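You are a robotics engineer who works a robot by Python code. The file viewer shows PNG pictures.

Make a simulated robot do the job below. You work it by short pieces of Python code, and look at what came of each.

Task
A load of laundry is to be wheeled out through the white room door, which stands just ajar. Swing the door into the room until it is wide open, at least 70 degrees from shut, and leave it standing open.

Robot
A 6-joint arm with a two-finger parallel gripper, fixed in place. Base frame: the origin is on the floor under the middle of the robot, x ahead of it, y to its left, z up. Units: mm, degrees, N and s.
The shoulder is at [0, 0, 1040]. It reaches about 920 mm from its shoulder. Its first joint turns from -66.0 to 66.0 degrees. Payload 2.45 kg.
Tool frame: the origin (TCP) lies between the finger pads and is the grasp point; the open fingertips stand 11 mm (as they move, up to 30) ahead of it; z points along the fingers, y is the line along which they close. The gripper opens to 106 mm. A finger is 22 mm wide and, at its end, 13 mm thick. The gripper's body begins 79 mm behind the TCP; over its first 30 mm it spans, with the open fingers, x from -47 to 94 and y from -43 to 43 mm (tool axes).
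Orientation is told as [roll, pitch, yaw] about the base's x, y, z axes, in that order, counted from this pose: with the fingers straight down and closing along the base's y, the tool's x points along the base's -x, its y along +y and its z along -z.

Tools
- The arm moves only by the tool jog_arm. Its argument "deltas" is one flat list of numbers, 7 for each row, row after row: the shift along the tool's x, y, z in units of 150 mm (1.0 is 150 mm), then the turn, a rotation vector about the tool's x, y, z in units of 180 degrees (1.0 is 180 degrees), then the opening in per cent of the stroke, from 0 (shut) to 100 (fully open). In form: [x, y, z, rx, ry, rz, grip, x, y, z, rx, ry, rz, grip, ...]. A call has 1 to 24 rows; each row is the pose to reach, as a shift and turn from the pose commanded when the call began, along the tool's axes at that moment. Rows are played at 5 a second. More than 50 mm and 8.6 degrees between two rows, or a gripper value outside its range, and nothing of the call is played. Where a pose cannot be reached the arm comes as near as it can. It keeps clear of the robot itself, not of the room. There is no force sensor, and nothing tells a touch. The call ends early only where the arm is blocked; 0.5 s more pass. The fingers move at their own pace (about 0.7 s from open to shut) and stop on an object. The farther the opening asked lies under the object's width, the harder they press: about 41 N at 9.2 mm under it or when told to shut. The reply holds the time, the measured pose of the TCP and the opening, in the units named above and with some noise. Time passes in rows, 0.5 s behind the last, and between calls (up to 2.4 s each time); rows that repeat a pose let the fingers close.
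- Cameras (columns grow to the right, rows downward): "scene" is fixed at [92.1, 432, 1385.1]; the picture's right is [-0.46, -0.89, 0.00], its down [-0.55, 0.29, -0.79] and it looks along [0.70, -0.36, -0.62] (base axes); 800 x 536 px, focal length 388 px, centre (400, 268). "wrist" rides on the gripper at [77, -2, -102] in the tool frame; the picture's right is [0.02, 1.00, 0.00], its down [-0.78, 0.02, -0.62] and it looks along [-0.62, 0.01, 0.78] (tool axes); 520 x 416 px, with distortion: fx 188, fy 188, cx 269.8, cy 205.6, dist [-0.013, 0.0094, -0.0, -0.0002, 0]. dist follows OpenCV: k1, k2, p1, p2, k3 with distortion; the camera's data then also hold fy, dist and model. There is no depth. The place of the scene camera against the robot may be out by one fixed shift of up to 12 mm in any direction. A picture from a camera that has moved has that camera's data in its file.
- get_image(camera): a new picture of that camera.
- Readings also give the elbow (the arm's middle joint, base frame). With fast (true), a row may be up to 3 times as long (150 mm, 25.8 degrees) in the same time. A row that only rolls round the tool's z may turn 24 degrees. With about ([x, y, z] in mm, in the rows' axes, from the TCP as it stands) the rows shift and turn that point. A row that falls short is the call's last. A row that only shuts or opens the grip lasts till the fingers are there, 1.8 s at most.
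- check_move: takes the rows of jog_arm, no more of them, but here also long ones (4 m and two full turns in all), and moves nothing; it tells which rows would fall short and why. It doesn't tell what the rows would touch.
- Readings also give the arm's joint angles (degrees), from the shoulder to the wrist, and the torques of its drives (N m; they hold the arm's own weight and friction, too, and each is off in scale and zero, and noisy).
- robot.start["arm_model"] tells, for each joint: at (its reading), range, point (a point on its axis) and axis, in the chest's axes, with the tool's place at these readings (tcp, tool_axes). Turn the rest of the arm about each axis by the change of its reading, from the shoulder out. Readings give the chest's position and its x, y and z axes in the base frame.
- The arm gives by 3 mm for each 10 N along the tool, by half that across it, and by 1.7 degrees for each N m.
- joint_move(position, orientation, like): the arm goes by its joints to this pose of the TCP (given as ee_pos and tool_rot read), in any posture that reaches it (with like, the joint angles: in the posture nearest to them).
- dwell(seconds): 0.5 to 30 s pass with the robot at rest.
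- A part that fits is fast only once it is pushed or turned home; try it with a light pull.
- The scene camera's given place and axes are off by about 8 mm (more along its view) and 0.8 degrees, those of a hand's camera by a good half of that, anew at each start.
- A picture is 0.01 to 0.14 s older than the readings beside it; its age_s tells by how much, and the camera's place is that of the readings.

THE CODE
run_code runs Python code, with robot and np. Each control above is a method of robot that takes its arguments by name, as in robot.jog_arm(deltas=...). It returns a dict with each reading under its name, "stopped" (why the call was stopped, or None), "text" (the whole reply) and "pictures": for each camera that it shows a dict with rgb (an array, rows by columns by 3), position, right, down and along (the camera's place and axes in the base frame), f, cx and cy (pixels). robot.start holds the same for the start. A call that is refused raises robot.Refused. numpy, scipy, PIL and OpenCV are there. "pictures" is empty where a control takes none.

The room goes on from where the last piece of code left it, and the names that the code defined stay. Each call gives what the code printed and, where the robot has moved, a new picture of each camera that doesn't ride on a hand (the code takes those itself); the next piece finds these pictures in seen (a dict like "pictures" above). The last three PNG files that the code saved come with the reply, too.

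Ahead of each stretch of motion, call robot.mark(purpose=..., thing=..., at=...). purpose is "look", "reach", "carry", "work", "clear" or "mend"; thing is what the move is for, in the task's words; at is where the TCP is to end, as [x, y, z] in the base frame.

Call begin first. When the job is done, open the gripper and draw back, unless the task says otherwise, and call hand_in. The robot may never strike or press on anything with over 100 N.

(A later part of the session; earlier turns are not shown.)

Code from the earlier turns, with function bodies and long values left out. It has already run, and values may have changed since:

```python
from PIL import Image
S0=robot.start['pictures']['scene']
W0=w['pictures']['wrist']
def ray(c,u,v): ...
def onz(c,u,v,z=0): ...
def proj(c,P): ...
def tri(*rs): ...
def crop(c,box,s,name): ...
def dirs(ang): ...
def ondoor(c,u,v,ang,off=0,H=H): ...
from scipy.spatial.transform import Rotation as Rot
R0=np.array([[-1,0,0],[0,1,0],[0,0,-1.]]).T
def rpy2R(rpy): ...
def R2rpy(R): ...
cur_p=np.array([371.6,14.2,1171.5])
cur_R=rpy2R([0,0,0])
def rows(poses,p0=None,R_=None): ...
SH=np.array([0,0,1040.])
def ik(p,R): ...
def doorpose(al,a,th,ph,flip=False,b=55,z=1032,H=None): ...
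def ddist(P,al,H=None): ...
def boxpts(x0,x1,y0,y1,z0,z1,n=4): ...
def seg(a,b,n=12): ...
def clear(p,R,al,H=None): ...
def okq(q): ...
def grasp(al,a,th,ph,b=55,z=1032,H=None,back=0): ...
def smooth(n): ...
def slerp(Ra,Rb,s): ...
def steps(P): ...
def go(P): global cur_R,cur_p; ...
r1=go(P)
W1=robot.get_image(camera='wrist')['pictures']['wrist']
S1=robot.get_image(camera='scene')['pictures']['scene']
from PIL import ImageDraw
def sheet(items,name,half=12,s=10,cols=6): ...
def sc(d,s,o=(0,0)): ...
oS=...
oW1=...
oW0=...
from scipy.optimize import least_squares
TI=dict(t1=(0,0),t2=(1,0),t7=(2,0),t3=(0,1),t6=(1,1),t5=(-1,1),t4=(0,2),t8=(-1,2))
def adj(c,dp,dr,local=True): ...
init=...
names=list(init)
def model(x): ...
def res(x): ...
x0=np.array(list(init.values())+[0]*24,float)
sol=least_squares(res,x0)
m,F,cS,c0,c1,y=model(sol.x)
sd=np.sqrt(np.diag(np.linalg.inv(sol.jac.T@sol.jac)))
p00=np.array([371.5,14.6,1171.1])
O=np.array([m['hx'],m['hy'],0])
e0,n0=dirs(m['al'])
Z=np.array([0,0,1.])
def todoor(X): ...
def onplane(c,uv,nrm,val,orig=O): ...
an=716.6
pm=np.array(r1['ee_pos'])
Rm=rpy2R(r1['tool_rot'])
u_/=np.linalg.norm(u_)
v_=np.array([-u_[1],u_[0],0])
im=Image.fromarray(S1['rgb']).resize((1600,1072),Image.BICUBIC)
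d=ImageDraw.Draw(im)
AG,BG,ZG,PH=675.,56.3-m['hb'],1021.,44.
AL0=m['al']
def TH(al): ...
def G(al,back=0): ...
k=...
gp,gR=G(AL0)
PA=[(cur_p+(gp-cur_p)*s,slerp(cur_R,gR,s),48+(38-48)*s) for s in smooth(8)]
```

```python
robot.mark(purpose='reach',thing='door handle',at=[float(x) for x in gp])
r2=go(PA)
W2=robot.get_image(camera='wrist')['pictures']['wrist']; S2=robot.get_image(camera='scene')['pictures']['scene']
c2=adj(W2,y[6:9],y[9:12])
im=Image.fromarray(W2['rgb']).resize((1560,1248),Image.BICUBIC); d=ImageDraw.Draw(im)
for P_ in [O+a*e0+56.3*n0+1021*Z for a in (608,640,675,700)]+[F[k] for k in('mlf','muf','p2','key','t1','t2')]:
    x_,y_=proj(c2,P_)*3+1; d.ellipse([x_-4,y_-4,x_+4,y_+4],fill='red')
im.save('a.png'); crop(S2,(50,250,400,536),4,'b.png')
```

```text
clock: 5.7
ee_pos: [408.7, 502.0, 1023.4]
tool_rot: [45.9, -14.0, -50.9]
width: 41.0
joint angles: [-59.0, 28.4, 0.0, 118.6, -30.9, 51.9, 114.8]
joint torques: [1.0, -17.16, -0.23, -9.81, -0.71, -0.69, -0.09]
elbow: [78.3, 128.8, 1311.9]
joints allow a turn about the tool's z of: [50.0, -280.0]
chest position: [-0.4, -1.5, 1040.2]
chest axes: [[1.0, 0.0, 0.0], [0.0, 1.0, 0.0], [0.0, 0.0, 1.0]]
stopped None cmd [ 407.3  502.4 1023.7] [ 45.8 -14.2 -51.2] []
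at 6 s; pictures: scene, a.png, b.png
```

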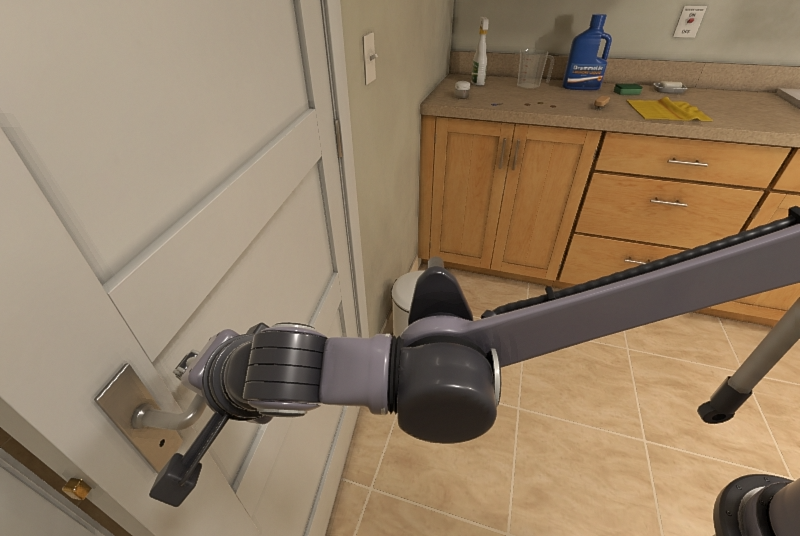

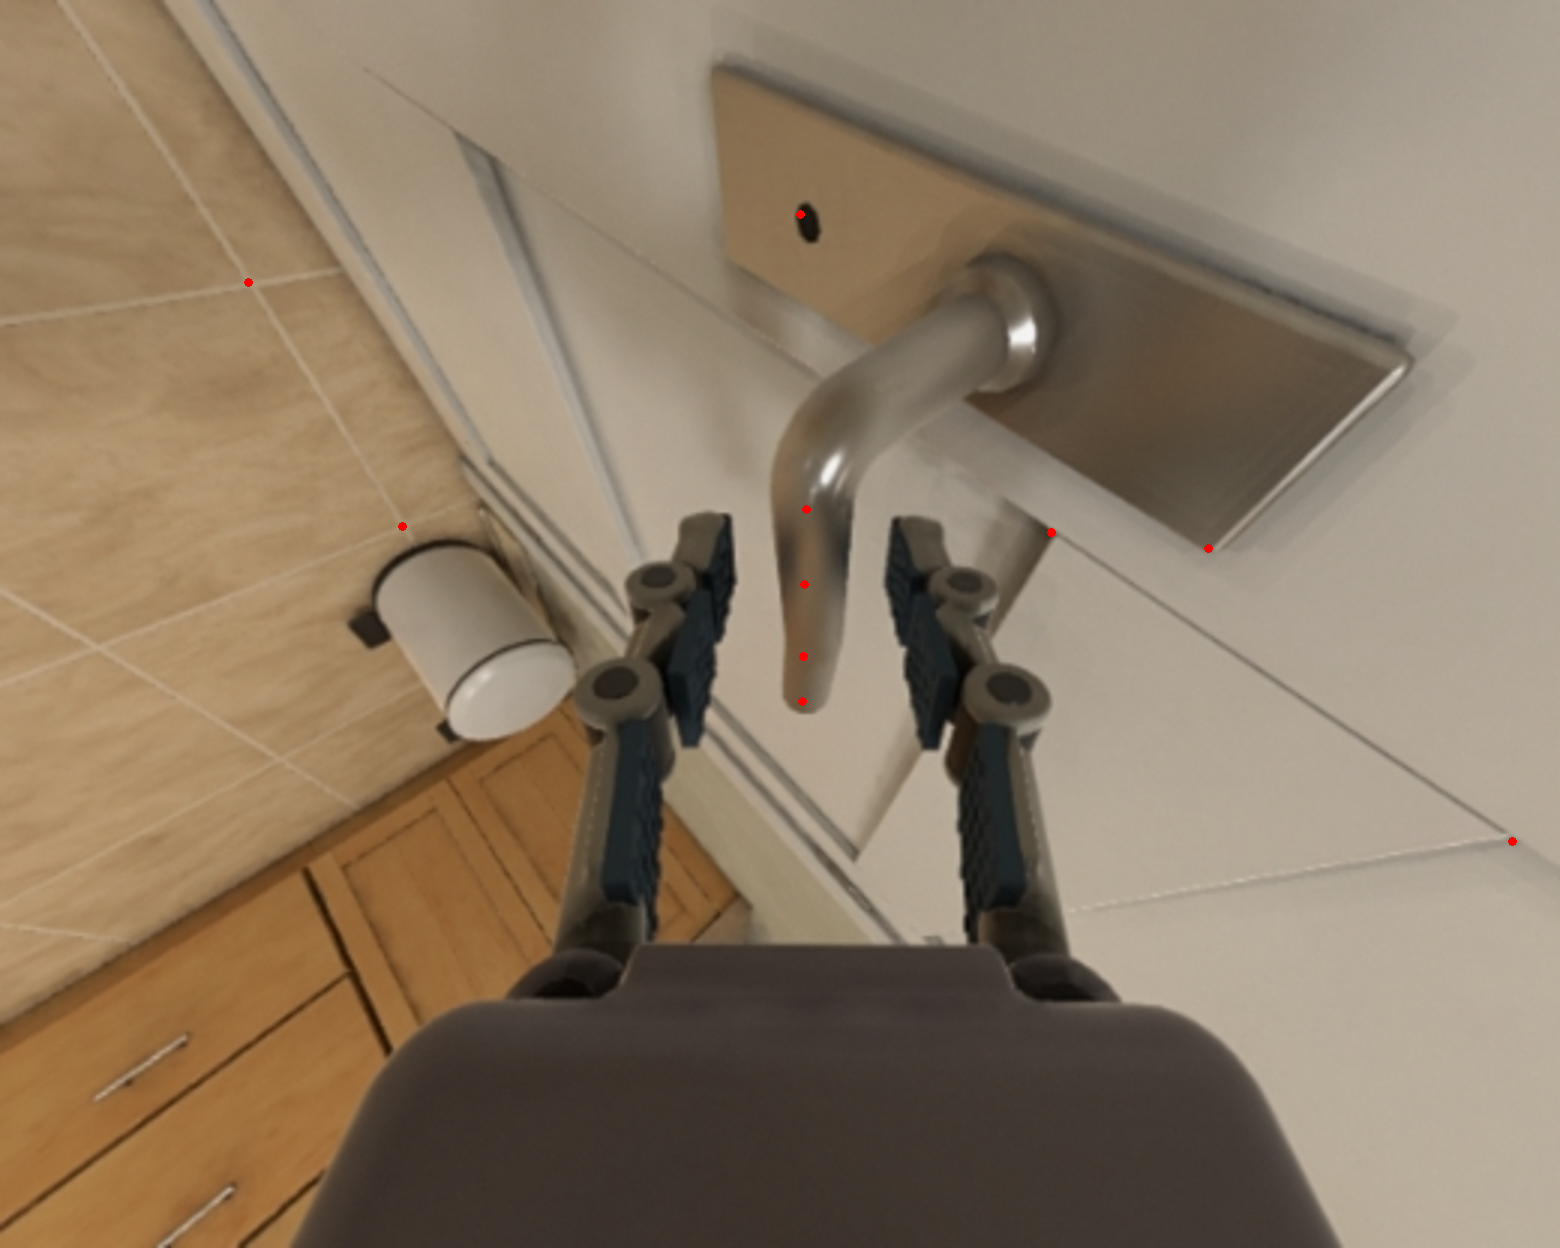

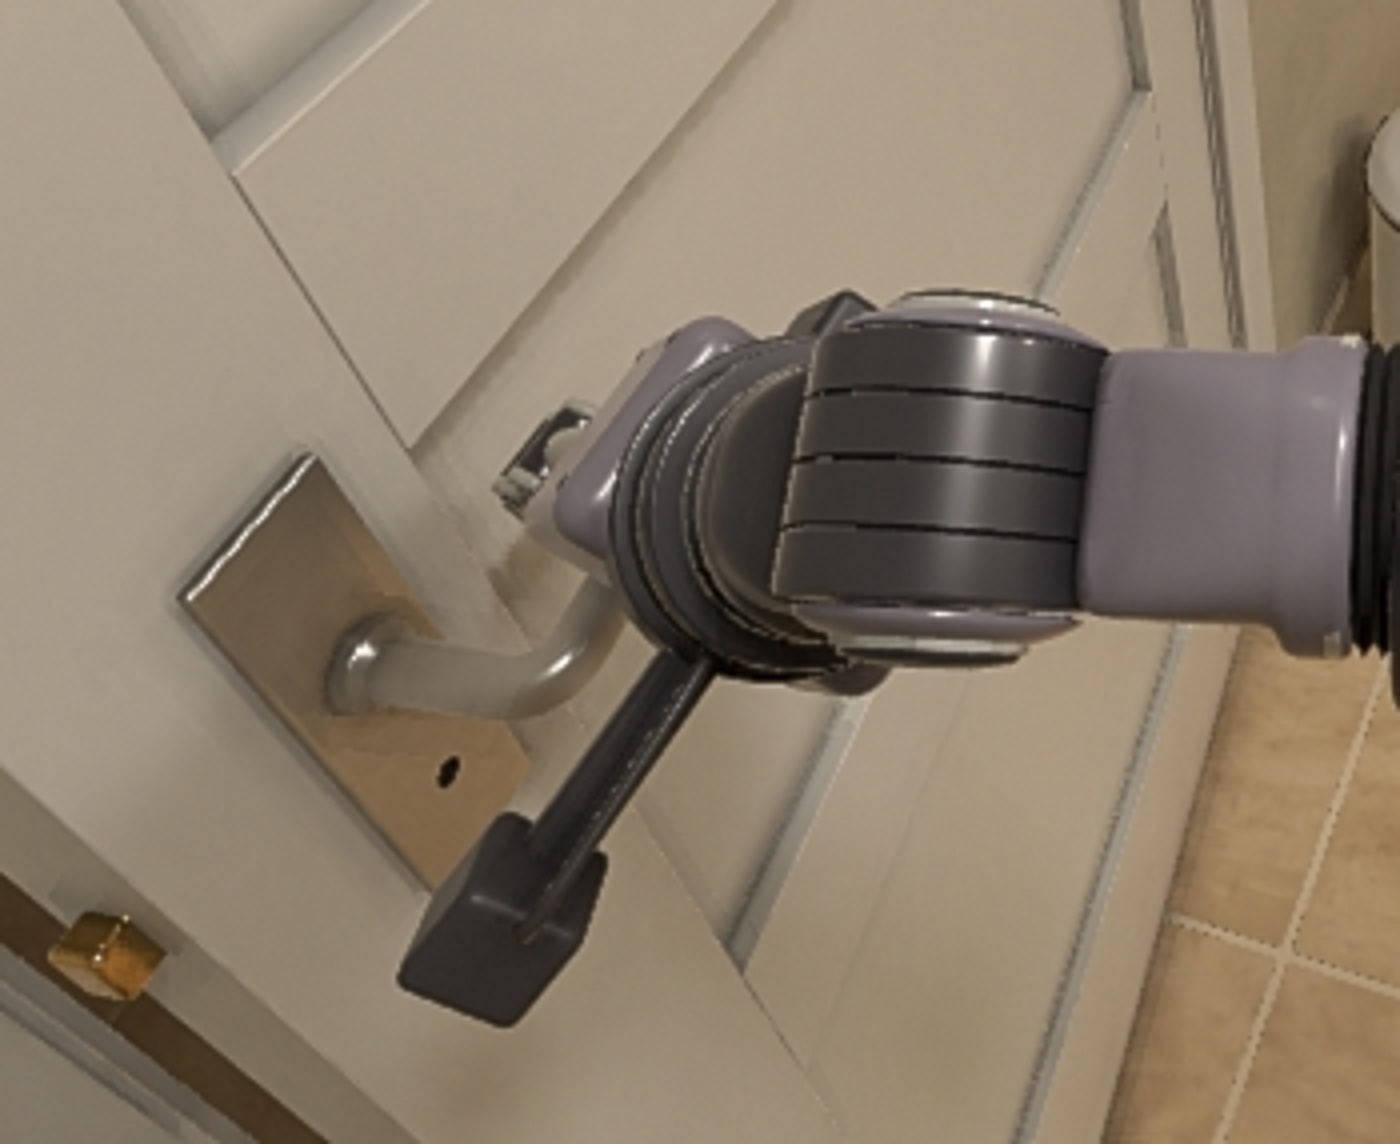

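```python
oW2=sc(dict(p1=(1408,360),p2=(1210,551),p3=(728,257),key=(808,222),mlf=(1053,533),muf=(1508,835),mlh=(856,861),luf=(454,130),blh=(488,461),t2=(251,284),t1=(405,528),t3=(99,648),t5=(281,759),tip=(806,700)),3)
sheet([(k,W2,v) for k,v in oW2.items()],'a.png')
def res2(x):
    r=list(res(x[:-6])); m_,F_,cs,c0_,c1_,y_=model(x[:-6]); c2_=adj(W2,y_[6:9]+x[-6:-3],y_[9:12]+x[-3:])
    for k,uv in oW2.items(): r+=list((proj(c2_,F_[k])-uv)/(.8*(2 if k in('tip','p3') else 1)))
    return np.array(r+list(x[-6:-3]/.7)+list(x[-3:]/.15))
sol2=least_squares(res2,np.r_[sol.x,np.zeros(6)])
m2,F2,cS2,_,_,y2=model(sol2.x[:-6]); c2=adj(W2,y2[6:9]+sol2.x[-6:-3],y2[9:12]+sol2.x[-3:])
print('rms',np.sqrt(np.mean(sol2.fun**2)),{k:round(float(v),1) for k,v in m2.items()},np.round(y2,2).tolist(),sol2.x[-6:])
pm=np.array(r2['ee_pos']); Rm=rpy2R(r2['tool_rot']); e2,n2=dirs(m2['al'])
print('hinge',F2['hk'],'tip',F2['tip'])
for s in (50,60,70,80): print('rod in tool',Rm.T@(F2['tip']+s*e2-pm))
# pad corners by the known gap (41 mm)
for nme,(a_,b_) in dict(tipnear=((731,514),(893,518)),tipfar=((735,582),(885,585)),distalend_near=((708,565),(914,570)),midnear=((676,672),(948,677)),midfar=((699,742),(921,747))).items():
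    (p,d1),(p,d2)=ray(c2,a_[0]/3-.33,a_[1]/3-.33),ray(c2,b_[0]/3-.33,b_[1]/3-.33)
    d1=d1/(d1@c2['along']);d2=d2/(d2@c2['along']); t=41/np.linalg.norm(d1-d2); print(nme,Rm.T@(p+t*(d1+d2)/2-pm))
crop(W2,(200,150,340,270),9,'b.png')
```

```text
rms 0.589047429324478 {'hx': 985.4, 'hy': 142.0, 'al': 143.0, 'tx': 954.6, 'ty': -47.8, 'ta': 135.0, 'ts': 448.6, 'ah': 111.8, 'af': 675.0, 'zb': 207.9, 'zll': 616.5, 'zlu': 722.1, 'zml': 1050.1, 'zmu': 1149.8, 'pa1': 739.1, 'pa2': 698.2, 'pz1': 1078.9, 'pz2': 931.2, 'pb': 4.4, 'ka': 718.0, 'kz': 963.7, 'W': 782.3, 'z0': 8.8, 'ta_': 607.2, 'tb': 56.6, 'tz': 1019.9, 'hb': 6.6, 'hz': 1059.5} [1.03, 1.53, -1.42, -0.14, -0.34, 0.4, -0.46, 0.38, -0.17, -0.58, -0.03, 0.01, -0.02, 0.04, 0.01, 0.02, 0.04, -0.06, 0.42, 0.09, 0.45, -0.05, -0.02, 0.05] [-0.4 -0.1 -0.5 -0.  -0.1  0. ]
hinge [ 981.4  136.7 1059.5] tip [ 466.4  462.2 1019.9]
rod in tool [-17.3  -0.3  11. ]
rod in tool [-7.9 -0.3  7.6]
rod in tool [ 1.5 -0.3  4.3]
rod in tool [10.9 -0.3  0.9]
tipnear [ 6.8  0.4 25.1]
tipfar [-13.1   0.3  23.7]
distalend_near [13.8 -0.1 -8.5]
midnear [ 16.5  -0.  -41.3]
midfar [ -7.1   0.2 -35.8]
at 6 s; pictures: a.png, b.png
```

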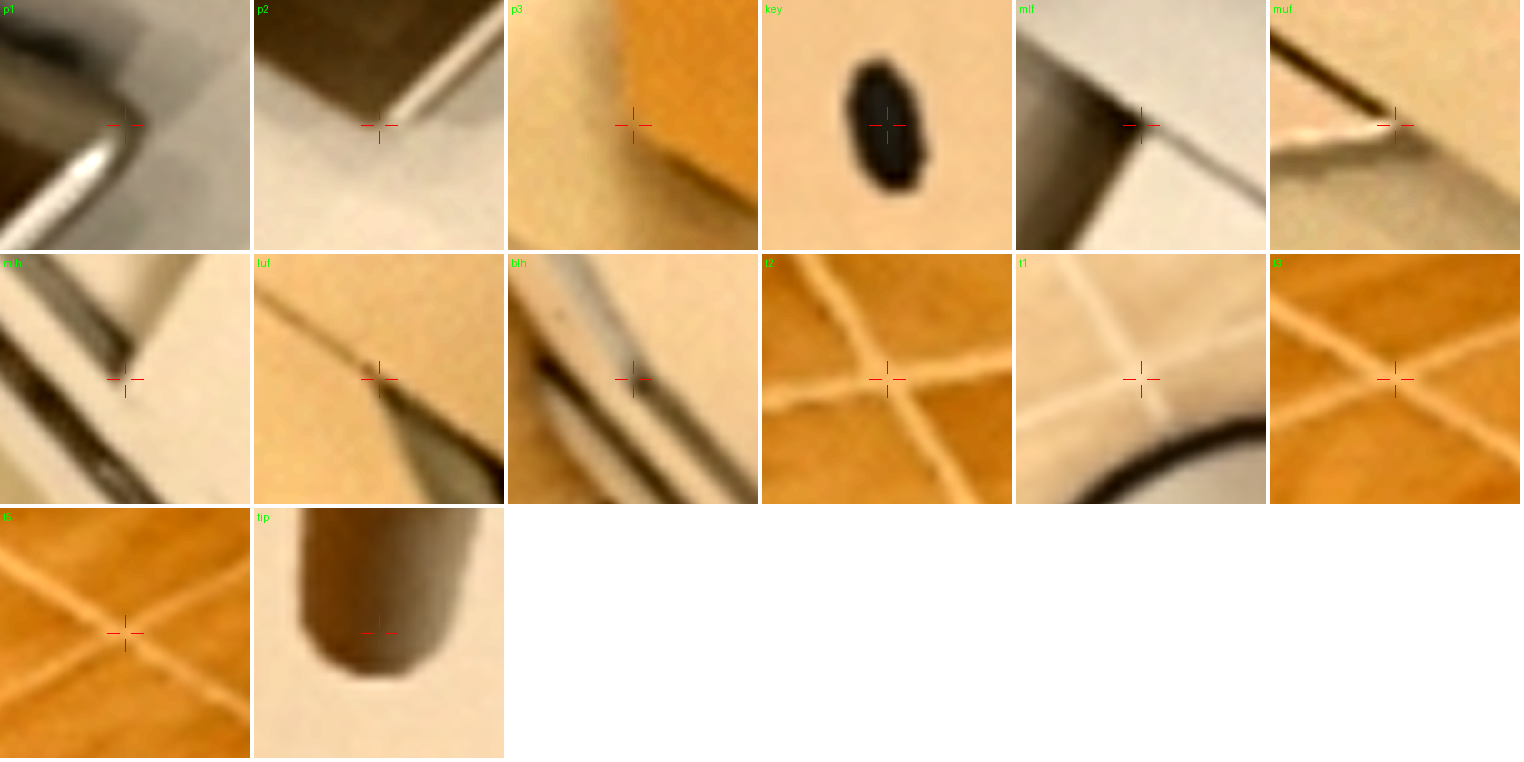

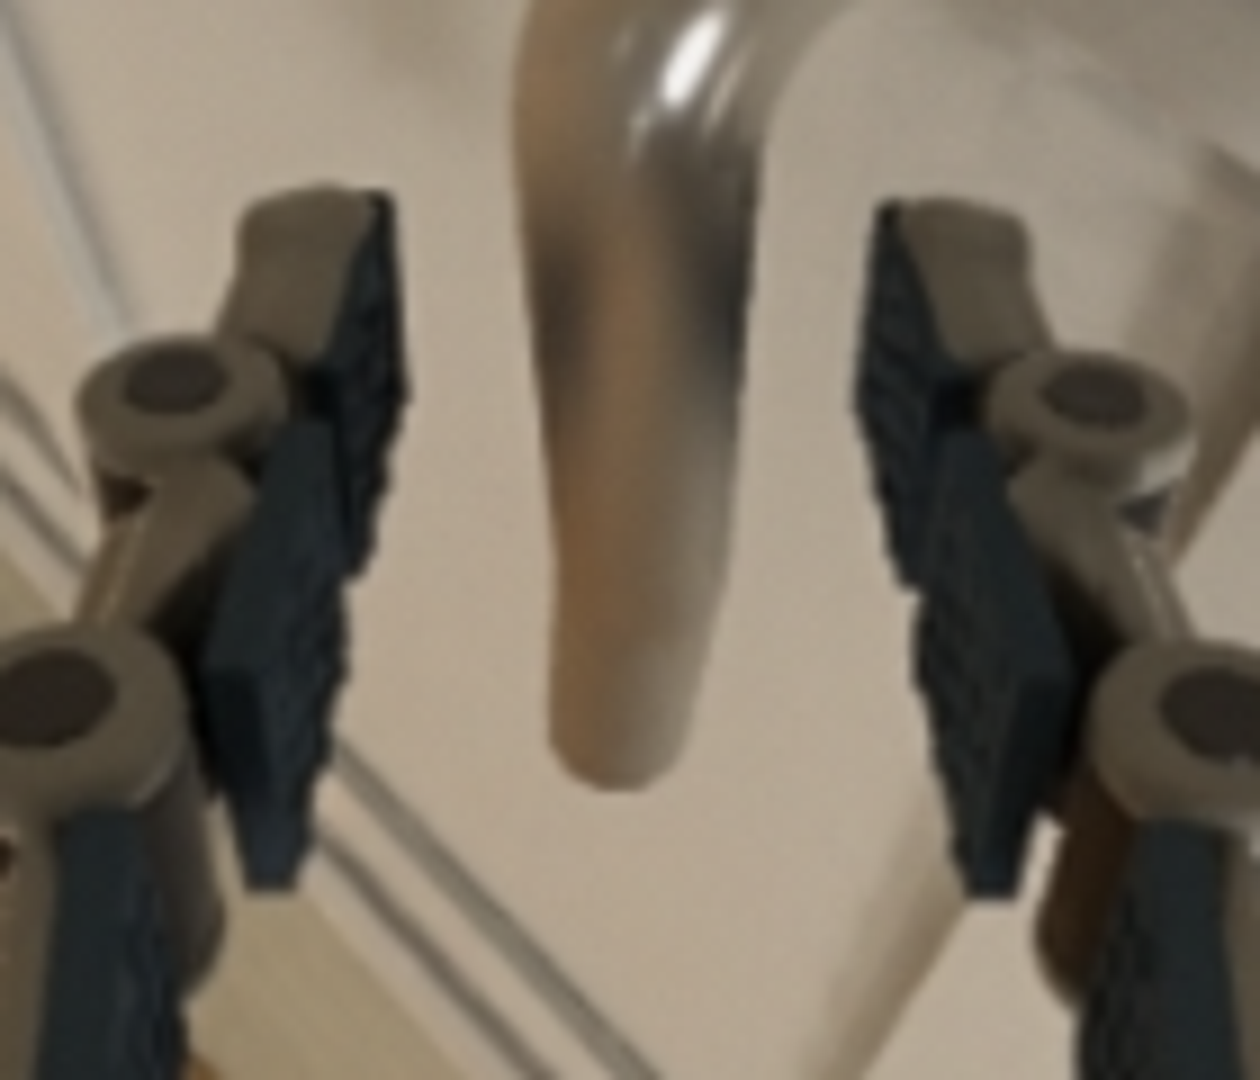

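```python
Hn=F2['hk'][:2].copy(); H3=np.r_[Hn,0]; PIV=6.; Q0=cur_p+PIV*cur_R[:,2]; GRIP=9
def SW(al):
    R=doorpose(al,0,TH(al),PH)[1]
    Q=H3+Rot.from_euler('z',al-AL0,degrees=True).as_matrix()@(Q0-H3)
    return Q-PIV*R[:,2],R
print(SW(AL0)[0]-cur_p)
P1=[(*SW(AL0+(183-AL0)*s),GRIP) for s in smooth(22)]
chk=robot.check_move(deltas=rows(P1))['text']; print(steps(P1),chk)
robot.mark(purpose='reach',thing='door handle',at=[float(x) for x in cur_p])
r3=go([(cur_p,cur_R,GRIP)])
W3=robot.get_image(camera='wrist')['pictures']['wrist']
crop(W3,(130,60,410,330),4,'a.png')
if 11.5<r3['width']<18 and 'every row' in chk:
    robot.mark(purpose='work',thing='white room door',at=[float(x) for x in P1[-1][0]])
    r4=go(P1)
    W4=robot.get_image(camera='wrist')['pictures']['wrist']
    crop(W4,(0,0,520,416),3,'b.png')
```

```text
[-0.  0.  0.]
[33.8  2.1] every row is in reach
clock: 6.2
ee_pos: [408.7, 502.2, 1023.4]
tool_rot: [45.9, -14.2, -51.3]
width: 14.8
joint angles: [-59.1, 28.5, 0.0, 118.5, -31.3, 52.2, 115.4]
joint torques: [0.83, -17.67, -0.09, -9.78, -0.85, -0.59, 0.03]
elbow: [75.6, 127.6, 1313.5]
joints allow a turn about the tool's z of: [50.0, -280.0]
chest position: [-0.4, -1.5, 1040.2]
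chest axes: [[1.0, 0.0, 0.0], [0.0, 1.0, 0.0], [0.0, 0.0, 1.0]]
stopped None cmd [ 407.3  502.4 1023.7] [ 45.8 -14.2 -51.2] []
clock: 10.9
ee_pos: [306.2, 49.1, 1022.5]
tool_rot: [51.3, -27.3, -25.7]
width: 14.4
joint angles: [25.4, -27.4, 0.0, 125.8, 54.5, 73.2, -21.8]
joint torques: [2.55, -3.46, -0.29, -7.66, 1.05, 0.32, 0.46]
elbow: [-129.3, 64.4, 1318.9]
joints allow a turn about the tool's z of: [190.0, -150.0]
chest position: [-0.2, -1.4, 1040.2]
chest axes: [[1.0, 0.0, -0.0002], [0.0, 1.0, -0.0001], [0.0002, 0.0001, 1.0]]
stopped None cmd [ 304.7   48.8 1023. ] [ 51.2 -26.9 -26.4] []
at 11 s; pictures: scene, a.png, b.png
```

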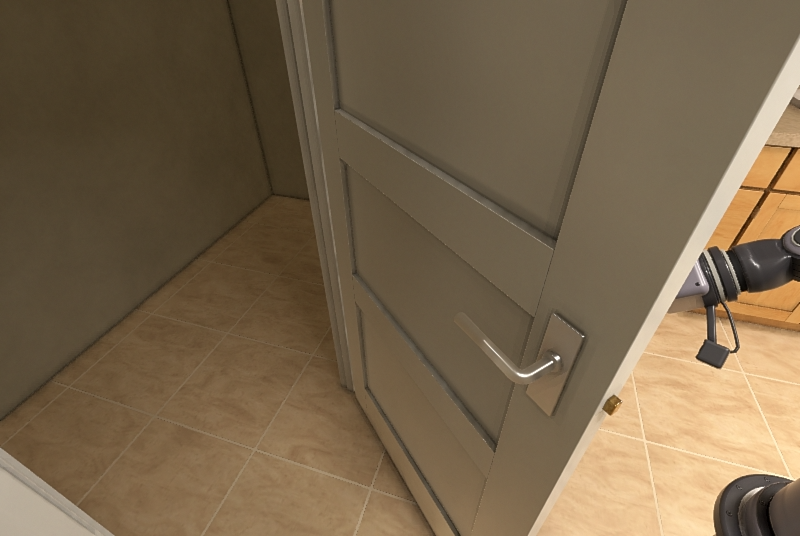

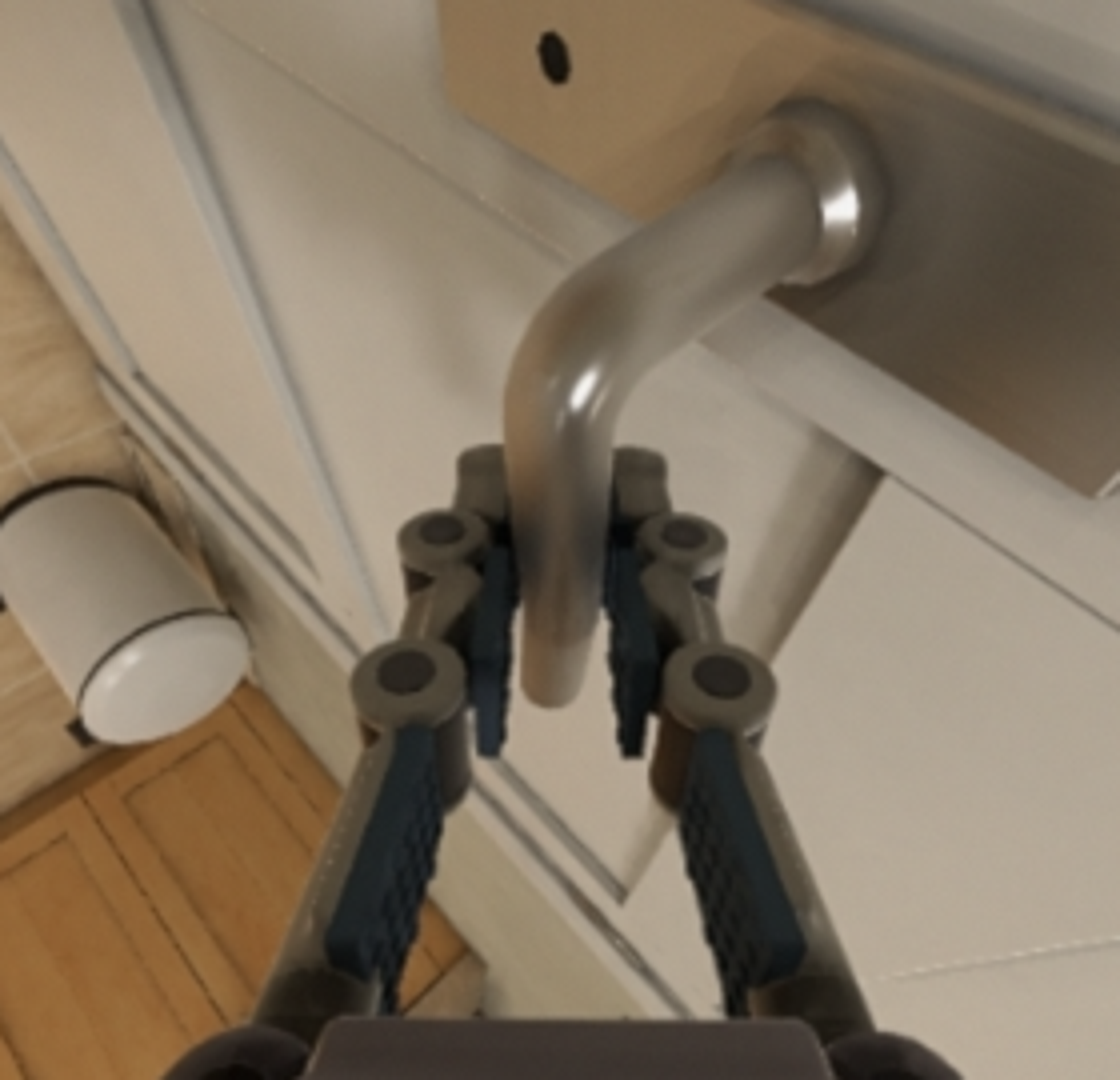

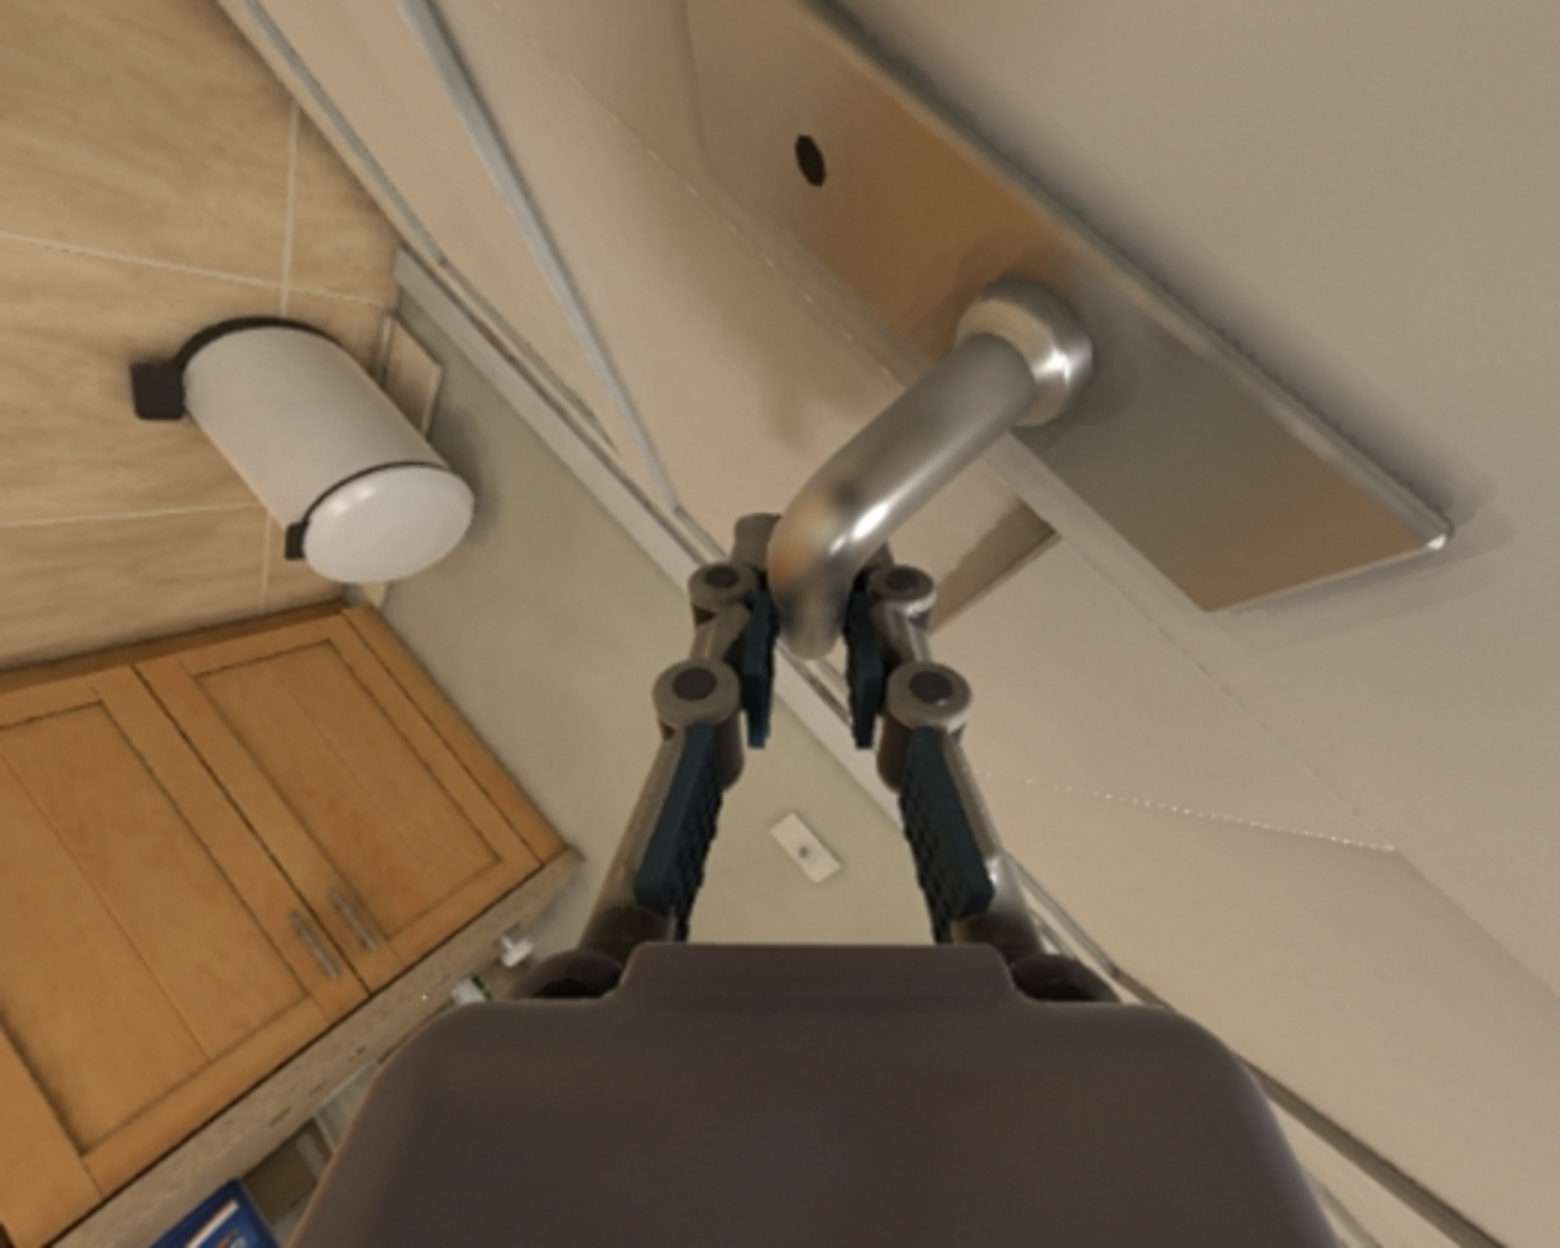

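```python
S4=seen['scene']; yS=y2
def rotd(P,al): return H3+Rot.from_euler('z',al-m2['al'],degrees=True).as_matrix()@(P-H3)
O2=np.array([m2['hx'],m2['hy'],0]); D2=lambda a,b,z:O2+a*e2+b*n2+z*Z
oW4=sc(dict(p1=(1445,537),p2=(1209,611),key=(811,160),mlf=(1059,533),muf=(1396,850),blh=(441,262),luh=(677,510),t1=(286,285)),3)
def r4f(x):
    c=adj(W4,y2[6:9]+x[1:4],y2[9:12]+x[4:7]); r=[]
    for k,uv in oW4.items(): r+=list((proj(c,F2[k] if k[0]=='t' else rotd(F2[k],x[0]))-uv)/.8)
    return np.array(r+list(x[1:4]/2)+list(x[4:7]/.2))
s4=least_squares(r4f,[183,0,0,0,0,0,0]); print(s4.x,np.sqrt(np.mean(s4.fun**2)))
al4=s4.x[0]; c4=adj(W4,y2[6:9]+s4.x[1:4],y2[9:12]+s4.x[4:7])
pm=np.array(r4['ee_pos']); Rm=rpy2R(r4['tool_rot']); shift=c4['position']-adj(W4,y2[6:9],y2[9:12])['position']
for s in (55,65,75): print('rod in tool',Rm.T@(rotd(F2['tip']+s*e2,al4)-pm-shift))
im=Image.fromarray(S4['rgb']).resize((1600,1072),Image.BICUBIC); d=ImageDraw.Draw(im)
for b,col in [(0,'red'),(-40,'yellow')]:
    for z in np.arange(700,1350,40):
        x_,y_=proj(cS2,rotd(D2(m2['W'],b,z),al4))*2; d.ellipse([x_-3,y_-3,x_+3,y_+3],fill=col)
im.save('a.png')
ALE=213.
P2=[(*SW(183+(ALE-183)*s),GRIP) for s in smooth(20)]
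print(steps(P2),robot.check_move(deltas=rows(P2))['text'])
for (p,R,g),s in list(zip(P2,smooth(20)))[1::3]:
    al=183+(ALE-183)*s; k,c=clear(p,R,al); print(round(al),k['q'],{x:round(v) for x,v in c.items()})
```

```text
[183.2  -1.8  -0.8  -1.4  -0.1  -0.1   0. ] 0.7253307598779116
rod in tool [-13.7  -0.5  12.4]
rod in tool [-5.9 -0.4  6.1]
rod in tool [ 1.9 -0.3 -0.2]
[27.9  1.8] every row is in reach
184 [ 27.9 -26.5 126.4  54.9  74.9 -23. ] {'body': 43, 'cam': 56, 'wrist': 128, 'br': 119, 'fore': 125}
187 [ 37.6 -15.7 132.9  57.3  84.2 -30.8] {'body': 41, 'cam': 54, 'wrist': 126, 'br': 104, 'fore': 104}
193 [ 47.    0.6 138.   59.2  94.6 -38.9] {'body': 37, 'cam': 50, 'wrist': 123, 'br': 81, 'fore': 81}
200 [ 51.9  16.6 136.3  60.6 102.4 -44.5] {'body': 33, 'cam': 46, 'wrist': 120, 'br': 65, 'fore': 61}
207 [ 53.4  30.3 129.6  61.3 107.6 -48.1] {'body': 31, 'cam': 43, 'wrist': 118, 'br': 54, 'fore': 48}
211 [ 53.3  40.4 122.4  61.5 110.9 -50. ] {'body': 29, 'cam': 41, 'wrist': 117, 'br': 48, 'fore': 39}
213 [ 53.2  44.4 119.2  61.5 112.  -50.7] {'body': 29, 'cam': 41, 'wrist': 117, 'br': 46, 'fore': 36}
at 11 s; pictures: scene, a.png
```

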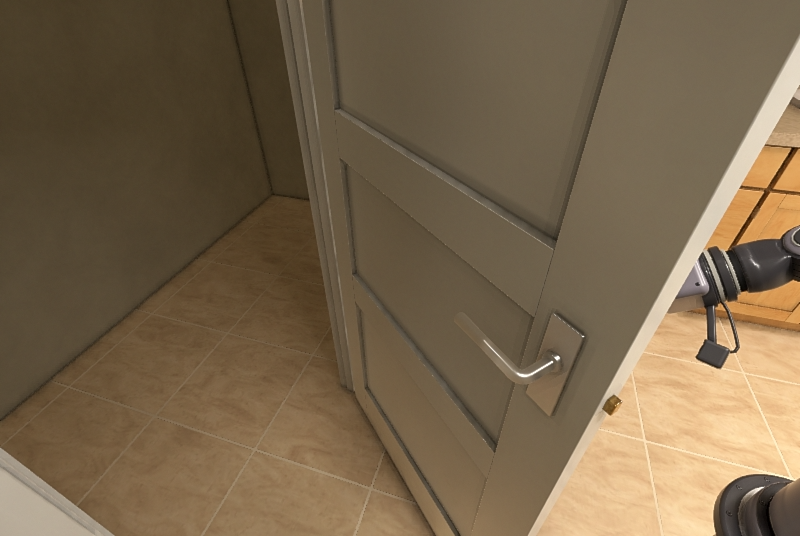

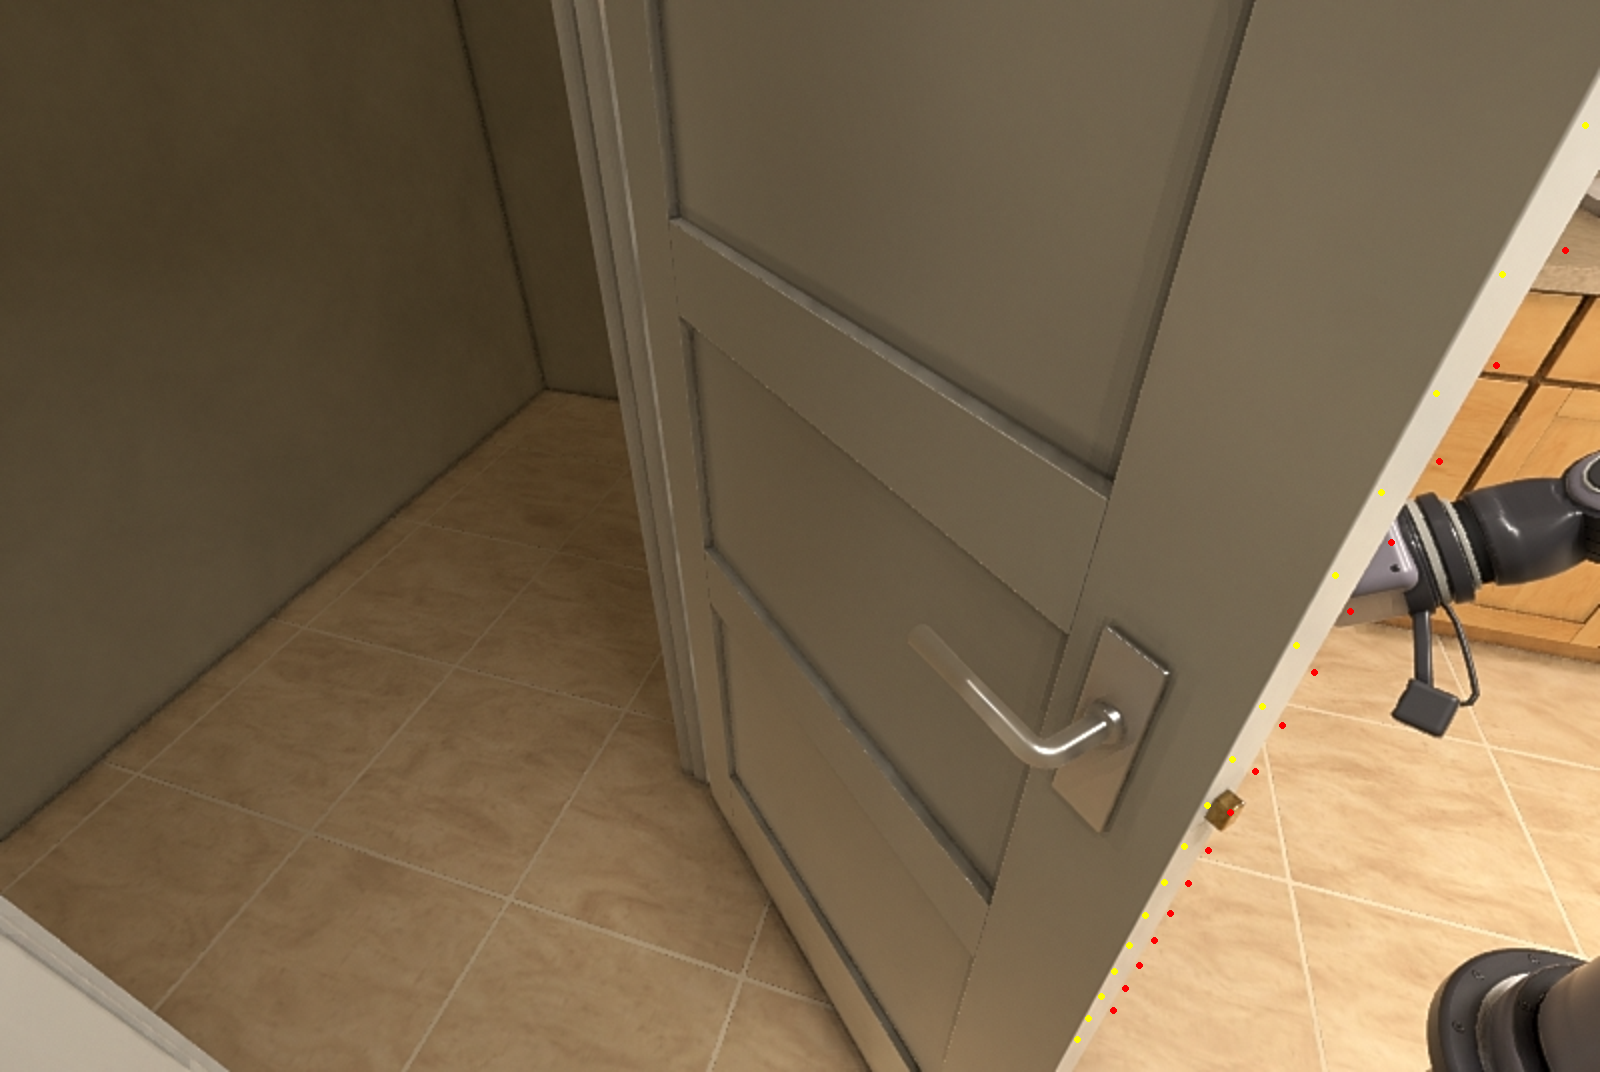

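```python
robot.mark(purpose='work',thing='white room door',at=[float(x) for x in P2[-1][0]])
r5=go(P2)
W5=robot.get_image(camera='wrist')['pictures']['wrist']; S5=robot.get_image(camera='scene')['pictures']['scene']
crop(W5,(0,0,520,416),3,'a.png'); crop(S5,(480,60,800,420),4,'b.png')
```

```text
clock: 15.4
ee_pos: [440.6, -274.0, 1022.1]
tool_rot: [57.4, -35.0, -7.6]
width: 14.4
joint angles: [52.7, 44.7, 0.0, 119.2, 61.5, 112.2, -51.4]
joint torques: [6.18, -20.3, 0.06, -9.93, 2.37, 0.38, 0.41]
elbow: [132.4, -174.6, 1264.0]
joints allow a turn about the tool's z of: [220.0, -120.0]
chest position: [-0.2, -1.4, 1040.2]
chest axes: [[1.0, 0.0, -0.0002], [0.0, 1.0, -0.0001], [0.0002, 0.0001, 1.0]]
stopped None cmd [ 438.2 -277.8 1022.3] [ 57.5 -34.5  -8.6] []
at 15 s; pictures: scene, a.png, b.png
```

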